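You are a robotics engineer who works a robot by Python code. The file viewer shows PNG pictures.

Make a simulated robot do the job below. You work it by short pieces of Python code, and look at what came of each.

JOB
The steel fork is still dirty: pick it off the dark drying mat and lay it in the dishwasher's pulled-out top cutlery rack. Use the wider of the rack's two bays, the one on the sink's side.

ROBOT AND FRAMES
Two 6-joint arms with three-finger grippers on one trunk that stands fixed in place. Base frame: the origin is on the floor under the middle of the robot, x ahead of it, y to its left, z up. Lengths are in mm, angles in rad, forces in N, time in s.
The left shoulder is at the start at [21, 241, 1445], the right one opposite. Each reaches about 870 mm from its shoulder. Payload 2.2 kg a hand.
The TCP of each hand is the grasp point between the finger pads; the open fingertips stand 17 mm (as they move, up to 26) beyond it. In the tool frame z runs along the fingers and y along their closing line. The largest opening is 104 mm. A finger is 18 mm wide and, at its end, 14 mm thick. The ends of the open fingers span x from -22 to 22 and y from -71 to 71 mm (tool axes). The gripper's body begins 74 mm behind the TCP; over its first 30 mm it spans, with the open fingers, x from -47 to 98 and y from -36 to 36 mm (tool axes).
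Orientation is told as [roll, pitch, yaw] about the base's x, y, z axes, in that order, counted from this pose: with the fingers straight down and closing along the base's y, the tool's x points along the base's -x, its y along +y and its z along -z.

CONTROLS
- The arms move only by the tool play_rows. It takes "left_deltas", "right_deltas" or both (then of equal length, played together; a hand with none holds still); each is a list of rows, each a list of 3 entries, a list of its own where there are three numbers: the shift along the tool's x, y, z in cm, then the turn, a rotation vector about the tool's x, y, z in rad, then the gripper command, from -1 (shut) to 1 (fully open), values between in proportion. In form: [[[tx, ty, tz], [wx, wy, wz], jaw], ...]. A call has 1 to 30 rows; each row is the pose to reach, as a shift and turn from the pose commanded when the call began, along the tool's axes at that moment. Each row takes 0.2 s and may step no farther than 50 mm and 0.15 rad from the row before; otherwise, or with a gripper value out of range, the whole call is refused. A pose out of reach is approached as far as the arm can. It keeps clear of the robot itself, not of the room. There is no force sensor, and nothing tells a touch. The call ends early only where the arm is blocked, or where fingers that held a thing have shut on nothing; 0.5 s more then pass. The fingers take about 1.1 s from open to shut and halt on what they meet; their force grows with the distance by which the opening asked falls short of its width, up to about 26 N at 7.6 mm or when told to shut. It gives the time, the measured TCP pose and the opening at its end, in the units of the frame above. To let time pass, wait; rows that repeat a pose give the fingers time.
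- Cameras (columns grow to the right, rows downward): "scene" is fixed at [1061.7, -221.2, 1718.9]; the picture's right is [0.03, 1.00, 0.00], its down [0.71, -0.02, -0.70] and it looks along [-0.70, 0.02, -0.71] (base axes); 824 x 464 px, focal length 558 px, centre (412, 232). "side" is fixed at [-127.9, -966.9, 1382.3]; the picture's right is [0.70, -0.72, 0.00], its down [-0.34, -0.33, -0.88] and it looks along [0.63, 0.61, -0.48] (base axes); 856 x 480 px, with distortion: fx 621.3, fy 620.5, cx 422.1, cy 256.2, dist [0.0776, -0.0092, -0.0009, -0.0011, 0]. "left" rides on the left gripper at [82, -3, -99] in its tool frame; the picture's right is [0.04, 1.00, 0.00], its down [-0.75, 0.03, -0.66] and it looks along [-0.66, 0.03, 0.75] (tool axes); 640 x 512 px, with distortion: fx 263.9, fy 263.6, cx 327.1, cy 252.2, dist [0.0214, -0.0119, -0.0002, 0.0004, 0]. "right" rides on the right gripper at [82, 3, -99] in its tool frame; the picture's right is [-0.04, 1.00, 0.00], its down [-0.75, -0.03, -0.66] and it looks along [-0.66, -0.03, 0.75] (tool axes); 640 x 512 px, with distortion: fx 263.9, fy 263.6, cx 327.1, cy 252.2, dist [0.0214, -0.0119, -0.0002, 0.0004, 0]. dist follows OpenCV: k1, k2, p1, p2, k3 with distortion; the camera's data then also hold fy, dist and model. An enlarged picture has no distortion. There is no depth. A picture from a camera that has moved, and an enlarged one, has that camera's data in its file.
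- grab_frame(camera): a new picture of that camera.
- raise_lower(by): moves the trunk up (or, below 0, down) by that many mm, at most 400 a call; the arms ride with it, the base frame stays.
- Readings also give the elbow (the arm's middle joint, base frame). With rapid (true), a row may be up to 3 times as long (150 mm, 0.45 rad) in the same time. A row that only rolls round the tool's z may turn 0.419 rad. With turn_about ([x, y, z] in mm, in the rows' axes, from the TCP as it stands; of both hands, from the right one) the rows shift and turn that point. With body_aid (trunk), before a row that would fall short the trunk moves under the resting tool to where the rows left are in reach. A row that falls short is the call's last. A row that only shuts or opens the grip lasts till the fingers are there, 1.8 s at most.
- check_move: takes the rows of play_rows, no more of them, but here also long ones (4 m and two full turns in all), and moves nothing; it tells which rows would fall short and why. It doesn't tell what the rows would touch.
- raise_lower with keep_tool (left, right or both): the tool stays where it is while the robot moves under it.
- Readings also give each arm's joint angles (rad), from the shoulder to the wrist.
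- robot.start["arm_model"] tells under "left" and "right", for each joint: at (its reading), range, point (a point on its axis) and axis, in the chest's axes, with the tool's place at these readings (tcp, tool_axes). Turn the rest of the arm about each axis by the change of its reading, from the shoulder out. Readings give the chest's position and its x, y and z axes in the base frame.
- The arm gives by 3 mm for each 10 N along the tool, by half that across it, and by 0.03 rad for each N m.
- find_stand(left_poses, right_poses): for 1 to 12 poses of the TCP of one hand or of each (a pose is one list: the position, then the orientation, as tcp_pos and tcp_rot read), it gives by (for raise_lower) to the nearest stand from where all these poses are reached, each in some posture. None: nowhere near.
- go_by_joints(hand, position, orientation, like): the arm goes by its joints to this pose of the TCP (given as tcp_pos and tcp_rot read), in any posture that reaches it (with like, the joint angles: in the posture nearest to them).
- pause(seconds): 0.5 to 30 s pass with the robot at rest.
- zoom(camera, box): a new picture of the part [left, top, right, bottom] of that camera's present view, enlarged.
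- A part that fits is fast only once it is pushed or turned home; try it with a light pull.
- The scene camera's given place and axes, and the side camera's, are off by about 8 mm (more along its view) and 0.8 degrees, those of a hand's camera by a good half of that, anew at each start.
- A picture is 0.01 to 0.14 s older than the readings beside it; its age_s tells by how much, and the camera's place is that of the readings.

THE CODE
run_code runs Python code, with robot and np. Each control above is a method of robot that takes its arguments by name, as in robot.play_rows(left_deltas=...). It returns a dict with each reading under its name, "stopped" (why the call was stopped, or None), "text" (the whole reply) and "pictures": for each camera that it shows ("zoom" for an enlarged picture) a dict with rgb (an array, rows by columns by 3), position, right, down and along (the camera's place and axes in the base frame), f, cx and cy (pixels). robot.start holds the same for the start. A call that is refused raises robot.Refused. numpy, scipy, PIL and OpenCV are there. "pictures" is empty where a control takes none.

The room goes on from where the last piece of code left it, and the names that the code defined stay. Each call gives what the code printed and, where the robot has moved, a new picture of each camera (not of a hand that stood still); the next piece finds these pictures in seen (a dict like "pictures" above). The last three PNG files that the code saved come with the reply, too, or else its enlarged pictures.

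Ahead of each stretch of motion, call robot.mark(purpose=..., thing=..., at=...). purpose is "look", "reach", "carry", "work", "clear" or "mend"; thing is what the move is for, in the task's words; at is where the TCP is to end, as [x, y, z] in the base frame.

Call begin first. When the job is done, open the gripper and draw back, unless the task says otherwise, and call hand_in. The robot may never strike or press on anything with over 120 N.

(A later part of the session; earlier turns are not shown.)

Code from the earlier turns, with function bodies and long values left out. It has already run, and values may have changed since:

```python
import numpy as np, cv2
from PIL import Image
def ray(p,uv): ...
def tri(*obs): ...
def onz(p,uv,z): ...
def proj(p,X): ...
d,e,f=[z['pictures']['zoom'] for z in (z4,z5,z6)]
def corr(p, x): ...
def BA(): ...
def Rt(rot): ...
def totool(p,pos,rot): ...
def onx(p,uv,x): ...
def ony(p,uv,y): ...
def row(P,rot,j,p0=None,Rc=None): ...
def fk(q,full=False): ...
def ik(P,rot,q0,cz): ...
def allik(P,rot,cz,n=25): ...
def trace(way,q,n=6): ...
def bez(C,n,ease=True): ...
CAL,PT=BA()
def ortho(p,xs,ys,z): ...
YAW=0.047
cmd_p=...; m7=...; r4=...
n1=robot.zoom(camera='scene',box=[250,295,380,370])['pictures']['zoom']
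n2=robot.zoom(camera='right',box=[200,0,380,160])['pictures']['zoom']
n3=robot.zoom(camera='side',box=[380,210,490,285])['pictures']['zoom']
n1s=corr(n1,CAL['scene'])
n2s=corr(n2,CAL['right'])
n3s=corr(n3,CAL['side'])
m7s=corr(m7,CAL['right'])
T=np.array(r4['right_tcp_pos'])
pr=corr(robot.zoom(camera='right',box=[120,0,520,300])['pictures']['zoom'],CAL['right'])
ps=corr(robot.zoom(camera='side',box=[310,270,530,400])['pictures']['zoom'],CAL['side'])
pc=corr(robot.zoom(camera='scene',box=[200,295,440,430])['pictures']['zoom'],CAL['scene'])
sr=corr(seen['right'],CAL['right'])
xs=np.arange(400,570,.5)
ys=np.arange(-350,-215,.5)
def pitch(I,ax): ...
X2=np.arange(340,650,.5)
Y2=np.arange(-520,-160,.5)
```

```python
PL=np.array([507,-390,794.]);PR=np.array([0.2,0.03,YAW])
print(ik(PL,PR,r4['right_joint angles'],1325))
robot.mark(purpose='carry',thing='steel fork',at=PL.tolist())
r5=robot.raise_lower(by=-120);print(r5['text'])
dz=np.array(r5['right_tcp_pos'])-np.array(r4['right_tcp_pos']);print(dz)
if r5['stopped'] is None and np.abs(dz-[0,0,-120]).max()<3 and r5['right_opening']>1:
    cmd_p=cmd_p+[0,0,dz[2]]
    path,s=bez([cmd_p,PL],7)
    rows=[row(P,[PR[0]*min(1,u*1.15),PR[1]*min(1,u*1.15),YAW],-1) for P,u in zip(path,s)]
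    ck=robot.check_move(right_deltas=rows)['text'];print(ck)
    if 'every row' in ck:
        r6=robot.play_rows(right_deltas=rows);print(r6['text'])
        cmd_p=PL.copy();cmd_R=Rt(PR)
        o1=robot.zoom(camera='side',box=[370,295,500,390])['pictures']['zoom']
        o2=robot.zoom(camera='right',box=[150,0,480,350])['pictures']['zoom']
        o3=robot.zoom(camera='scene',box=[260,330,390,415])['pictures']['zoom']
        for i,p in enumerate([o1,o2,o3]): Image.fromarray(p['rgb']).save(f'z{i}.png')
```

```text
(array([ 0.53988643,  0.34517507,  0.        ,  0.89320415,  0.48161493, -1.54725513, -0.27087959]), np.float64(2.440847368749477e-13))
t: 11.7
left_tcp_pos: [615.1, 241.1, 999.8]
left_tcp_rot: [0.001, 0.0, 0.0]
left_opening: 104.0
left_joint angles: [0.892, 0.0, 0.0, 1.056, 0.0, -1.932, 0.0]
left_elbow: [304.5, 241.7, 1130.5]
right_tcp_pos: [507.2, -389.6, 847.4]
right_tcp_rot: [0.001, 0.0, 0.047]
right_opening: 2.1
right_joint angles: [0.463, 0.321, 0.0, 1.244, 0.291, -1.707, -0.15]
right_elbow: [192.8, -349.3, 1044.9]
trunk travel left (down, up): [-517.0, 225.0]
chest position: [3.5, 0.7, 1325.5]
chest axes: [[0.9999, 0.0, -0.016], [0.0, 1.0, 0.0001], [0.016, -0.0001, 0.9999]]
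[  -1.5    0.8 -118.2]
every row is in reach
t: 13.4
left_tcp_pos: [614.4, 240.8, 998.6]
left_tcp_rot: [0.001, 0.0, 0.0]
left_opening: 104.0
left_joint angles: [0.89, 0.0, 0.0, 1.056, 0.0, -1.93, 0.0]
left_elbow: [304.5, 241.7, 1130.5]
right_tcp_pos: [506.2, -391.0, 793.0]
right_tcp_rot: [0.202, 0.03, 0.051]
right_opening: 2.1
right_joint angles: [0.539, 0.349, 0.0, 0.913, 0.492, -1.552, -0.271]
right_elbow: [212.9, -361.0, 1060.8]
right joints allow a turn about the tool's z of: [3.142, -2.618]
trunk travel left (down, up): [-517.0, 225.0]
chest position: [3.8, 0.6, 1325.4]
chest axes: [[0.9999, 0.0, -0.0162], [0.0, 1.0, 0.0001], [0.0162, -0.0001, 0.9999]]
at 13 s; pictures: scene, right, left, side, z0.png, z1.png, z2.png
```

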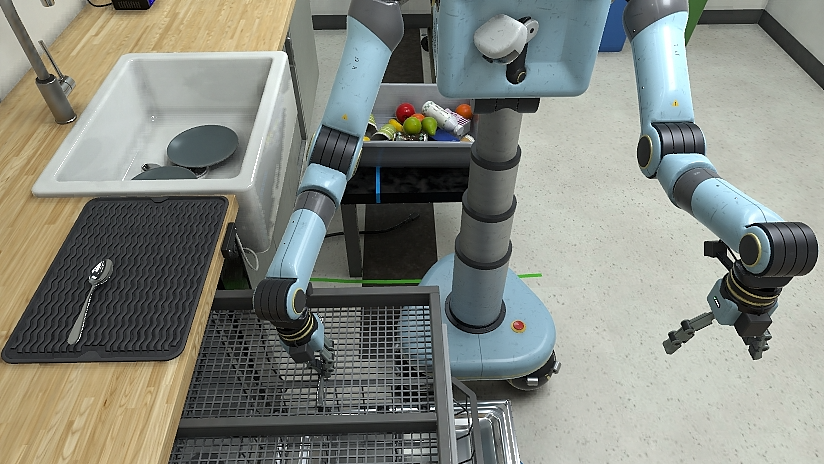

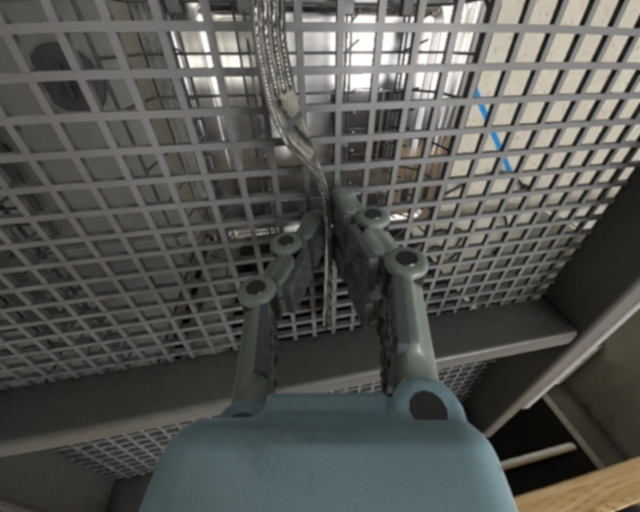

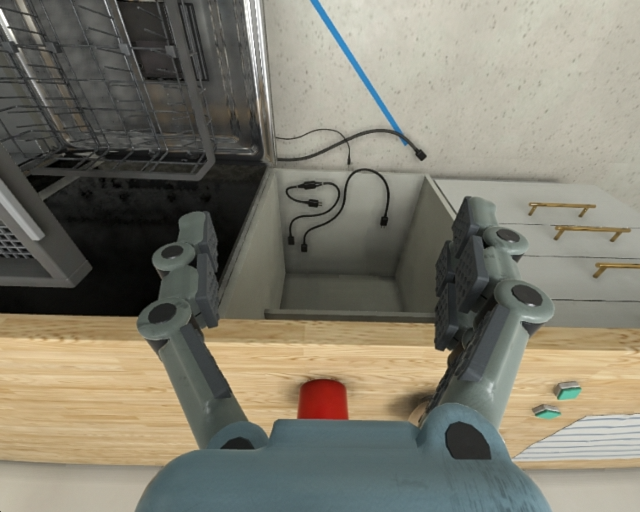

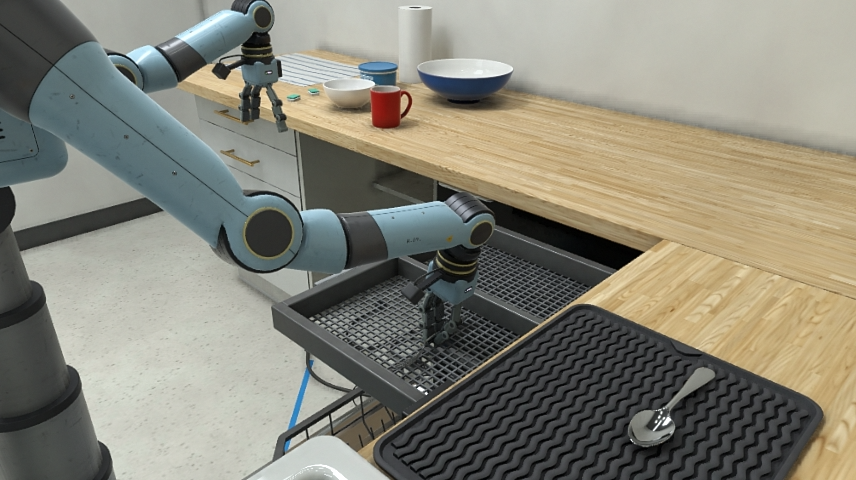

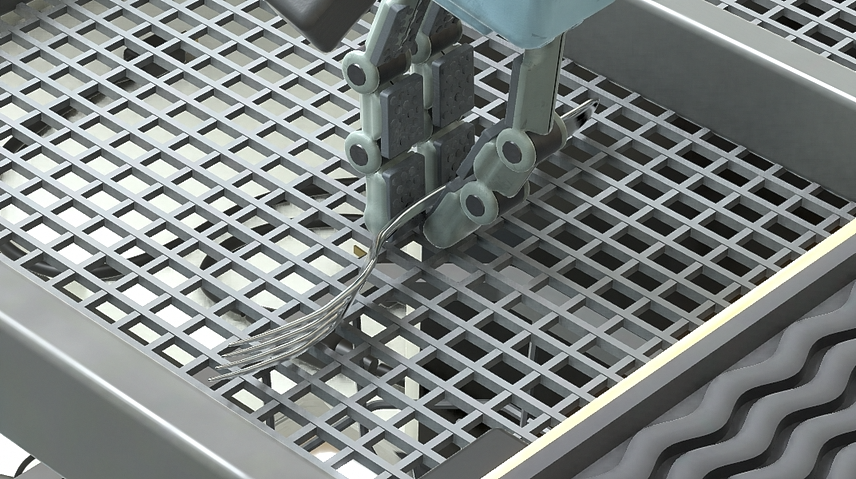

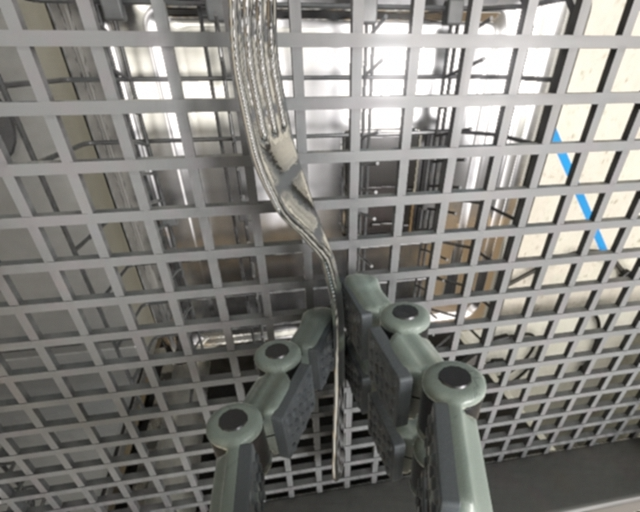

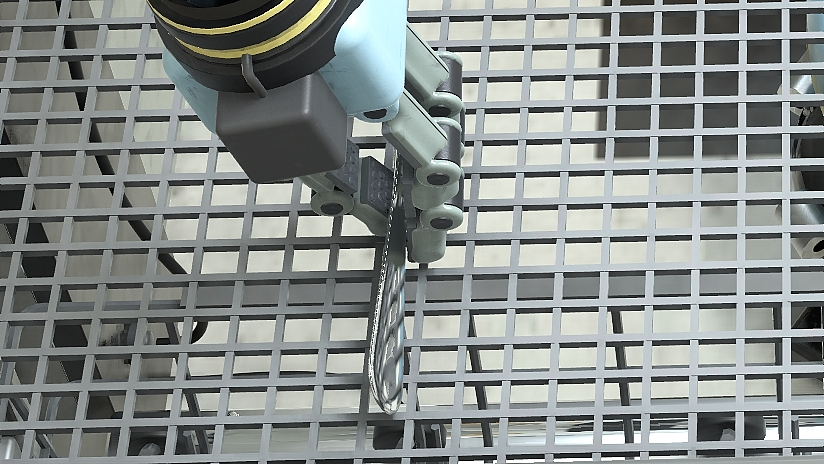

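```python
o2s=corr(o2,CAL['right']);o1s=corr(o1,CAL['side'])
xs=np.arange(435,560,.5);ys=np.arange(-372,-300,.5)
for z in (758,760,762,764,766): print(z,pitch(ortho(o2s,xs,ys,z),1))
xs=np.arange(435,560,.5);ys=np.arange(-460,-415,.5)
for z in (758,760,762,764,766): print(z,pitch(ortho(o2s,xs,ys,z),1))
print(tri((o2s,(280,133)),(o1s,(330,330))),tri((o2s,(345,277)),(o1s,(388,240))))
```

```text
758 (np.float64(14.005), np.float64(-4.8))
760 (np.float64(13.8), np.float64(-5.8))
762 (np.float64(13.57), np.float64(-6.7))
764 (np.float64(13.355), np.float64(5.6))
766 (np.float64(13.095), np.float64(4.3))
758 (np.float64(14.195), np.float64(-3.8))
760 (np.float64(13.92), np.float64(-4.9))
762 (np.float64(13.69), np.float64(-5.9))
764 (np.float64(13.435), np.float64(6.5))
766 (np.float64(13.205), np.float64(5.3))
(array([ 442.3, -401.9,  766.7]), [1.4, 1.4]) (array([ 485.4, -384.5,  770.6]), [0.5, 0.5])
at 13 s; pictures: none, as the robot has not moved
```

```python
UP=np.array([500,-395,945.])
rows=[row(PL+[0,0,dz_],PR,j) for dz_,j in [(0.5,-0.75),(1.5,-0.55),(3,-0.35),(4.5,-0.15),(7,0.0)]]
path,s=bez([PL+[0,0,7],PL+[0,0,70],UP],7)
rows+=[row(P,[PR[0]*(1-u),PR[1]*(1-u),YAW],min(1,0.1+1.2*u)) for P,u in zip(path,s)]
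ck=robot.check_move(right_deltas=rows)['text'];print(ck)
if 'every row' in ck:
    robot.mark(purpose='clear',thing='steel fork',at=UP.tolist())
    r7=robot.play_rows(right_deltas=rows);print(r7['text'])
    cmd_p=UP.copy();cmd_R=Rt([0,0,YAW])
    q1=robot.zoom(camera='side',box=[370,295,500,390])['pictures']['zoom']
    q2=robot.zoom(camera='right',box=[180,0,480,240])['pictures']['zoom']
    q3=robot.zoom(camera='scene',box=[250,315,400,420])['pictures']['zoom']
    for i,p in enumerate([q1,q2,q3]): Image.fromarray(p['rgb']).save(f'z{i}.png')
```

```text
every row is in reach
t: 16.5
left_tcp_pos: [614.4, 240.9, 998.5]
left_tcp_rot: [0.001, 0.0, 0.0]
left_opening: 104.0
left_joint angles: [0.89, 0.0, 0.0, 1.056, 0.0, -1.93, 0.0]
left_elbow: [304.5, 241.7, 1130.5]
right_tcp_pos: [500.2, -395.0, 942.3]
right_tcp_rot: [0.0, -0.004, 0.045]
right_opening: 103.9
right_joint angles: [0.494, 0.394, 0.0, 1.487, 0.38, -1.969, -0.082]
right_elbow: [194.7, -374.8, 1058.0]
right joints allow a turn about the tool's z of: [2.967, -2.793]
trunk travel left (down, up): [-517.0, 225.0]
chest position: [3.8, 0.7, 1325.4]
chest axes: [[0.9999, 0.0, -0.0162], [0.0, 1.0, 0.0001], [0.0162, -0.0001, 0.9999]]
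at 17 s; pictures: scene, right, side, z0.png, z1.png, z2.png
```

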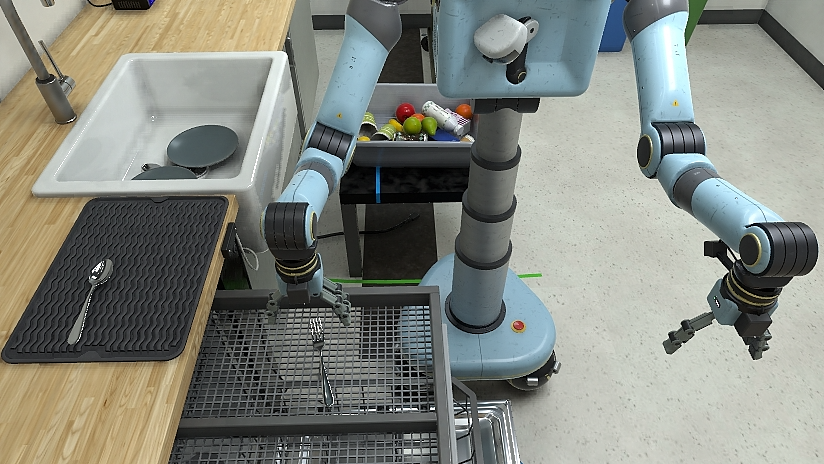

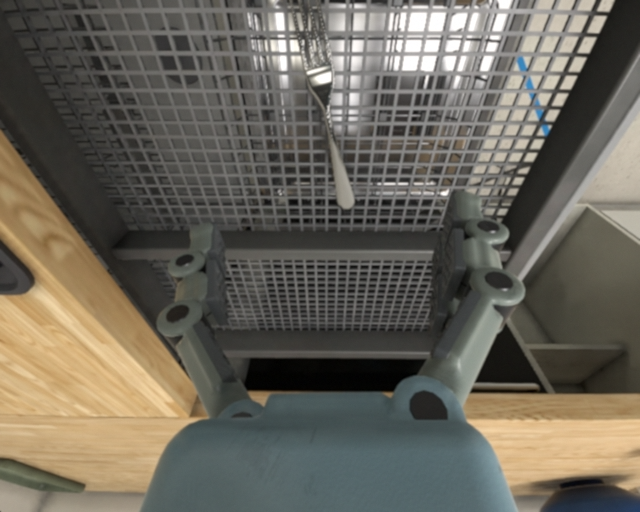

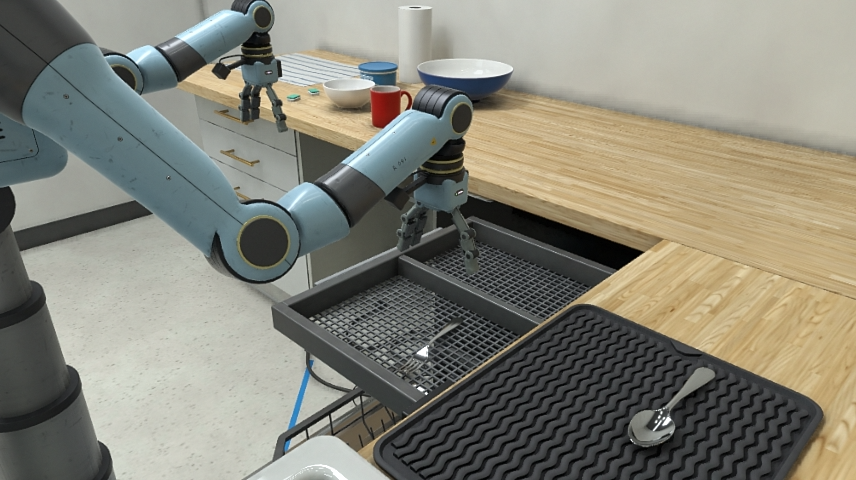

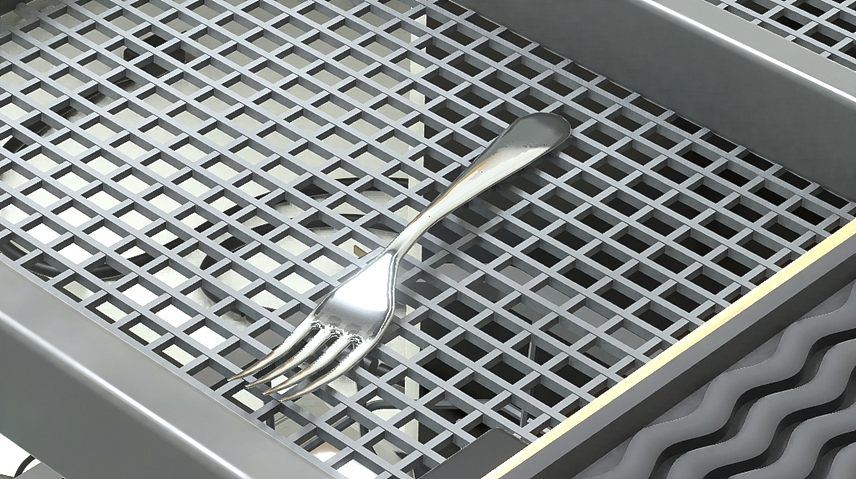

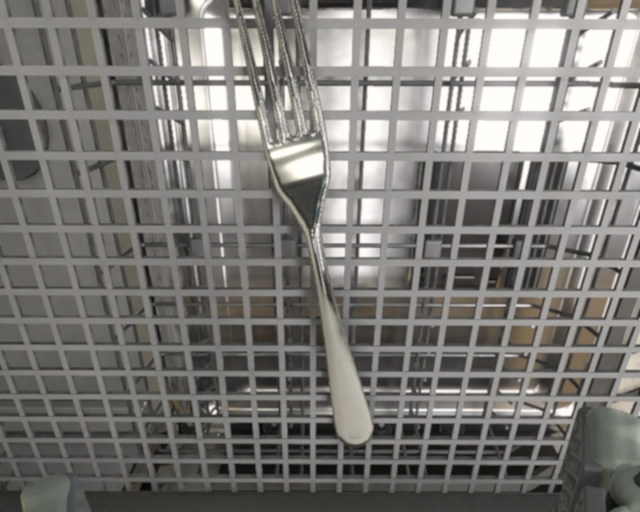

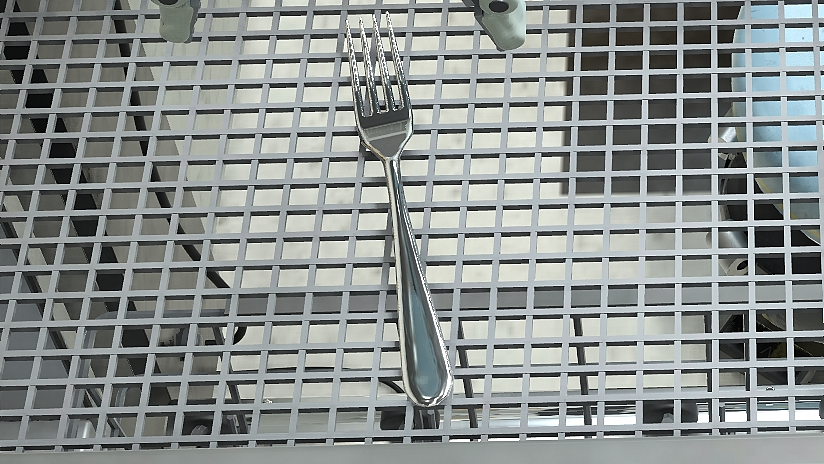

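Request:
hand_in()

```text
Handed in.
```

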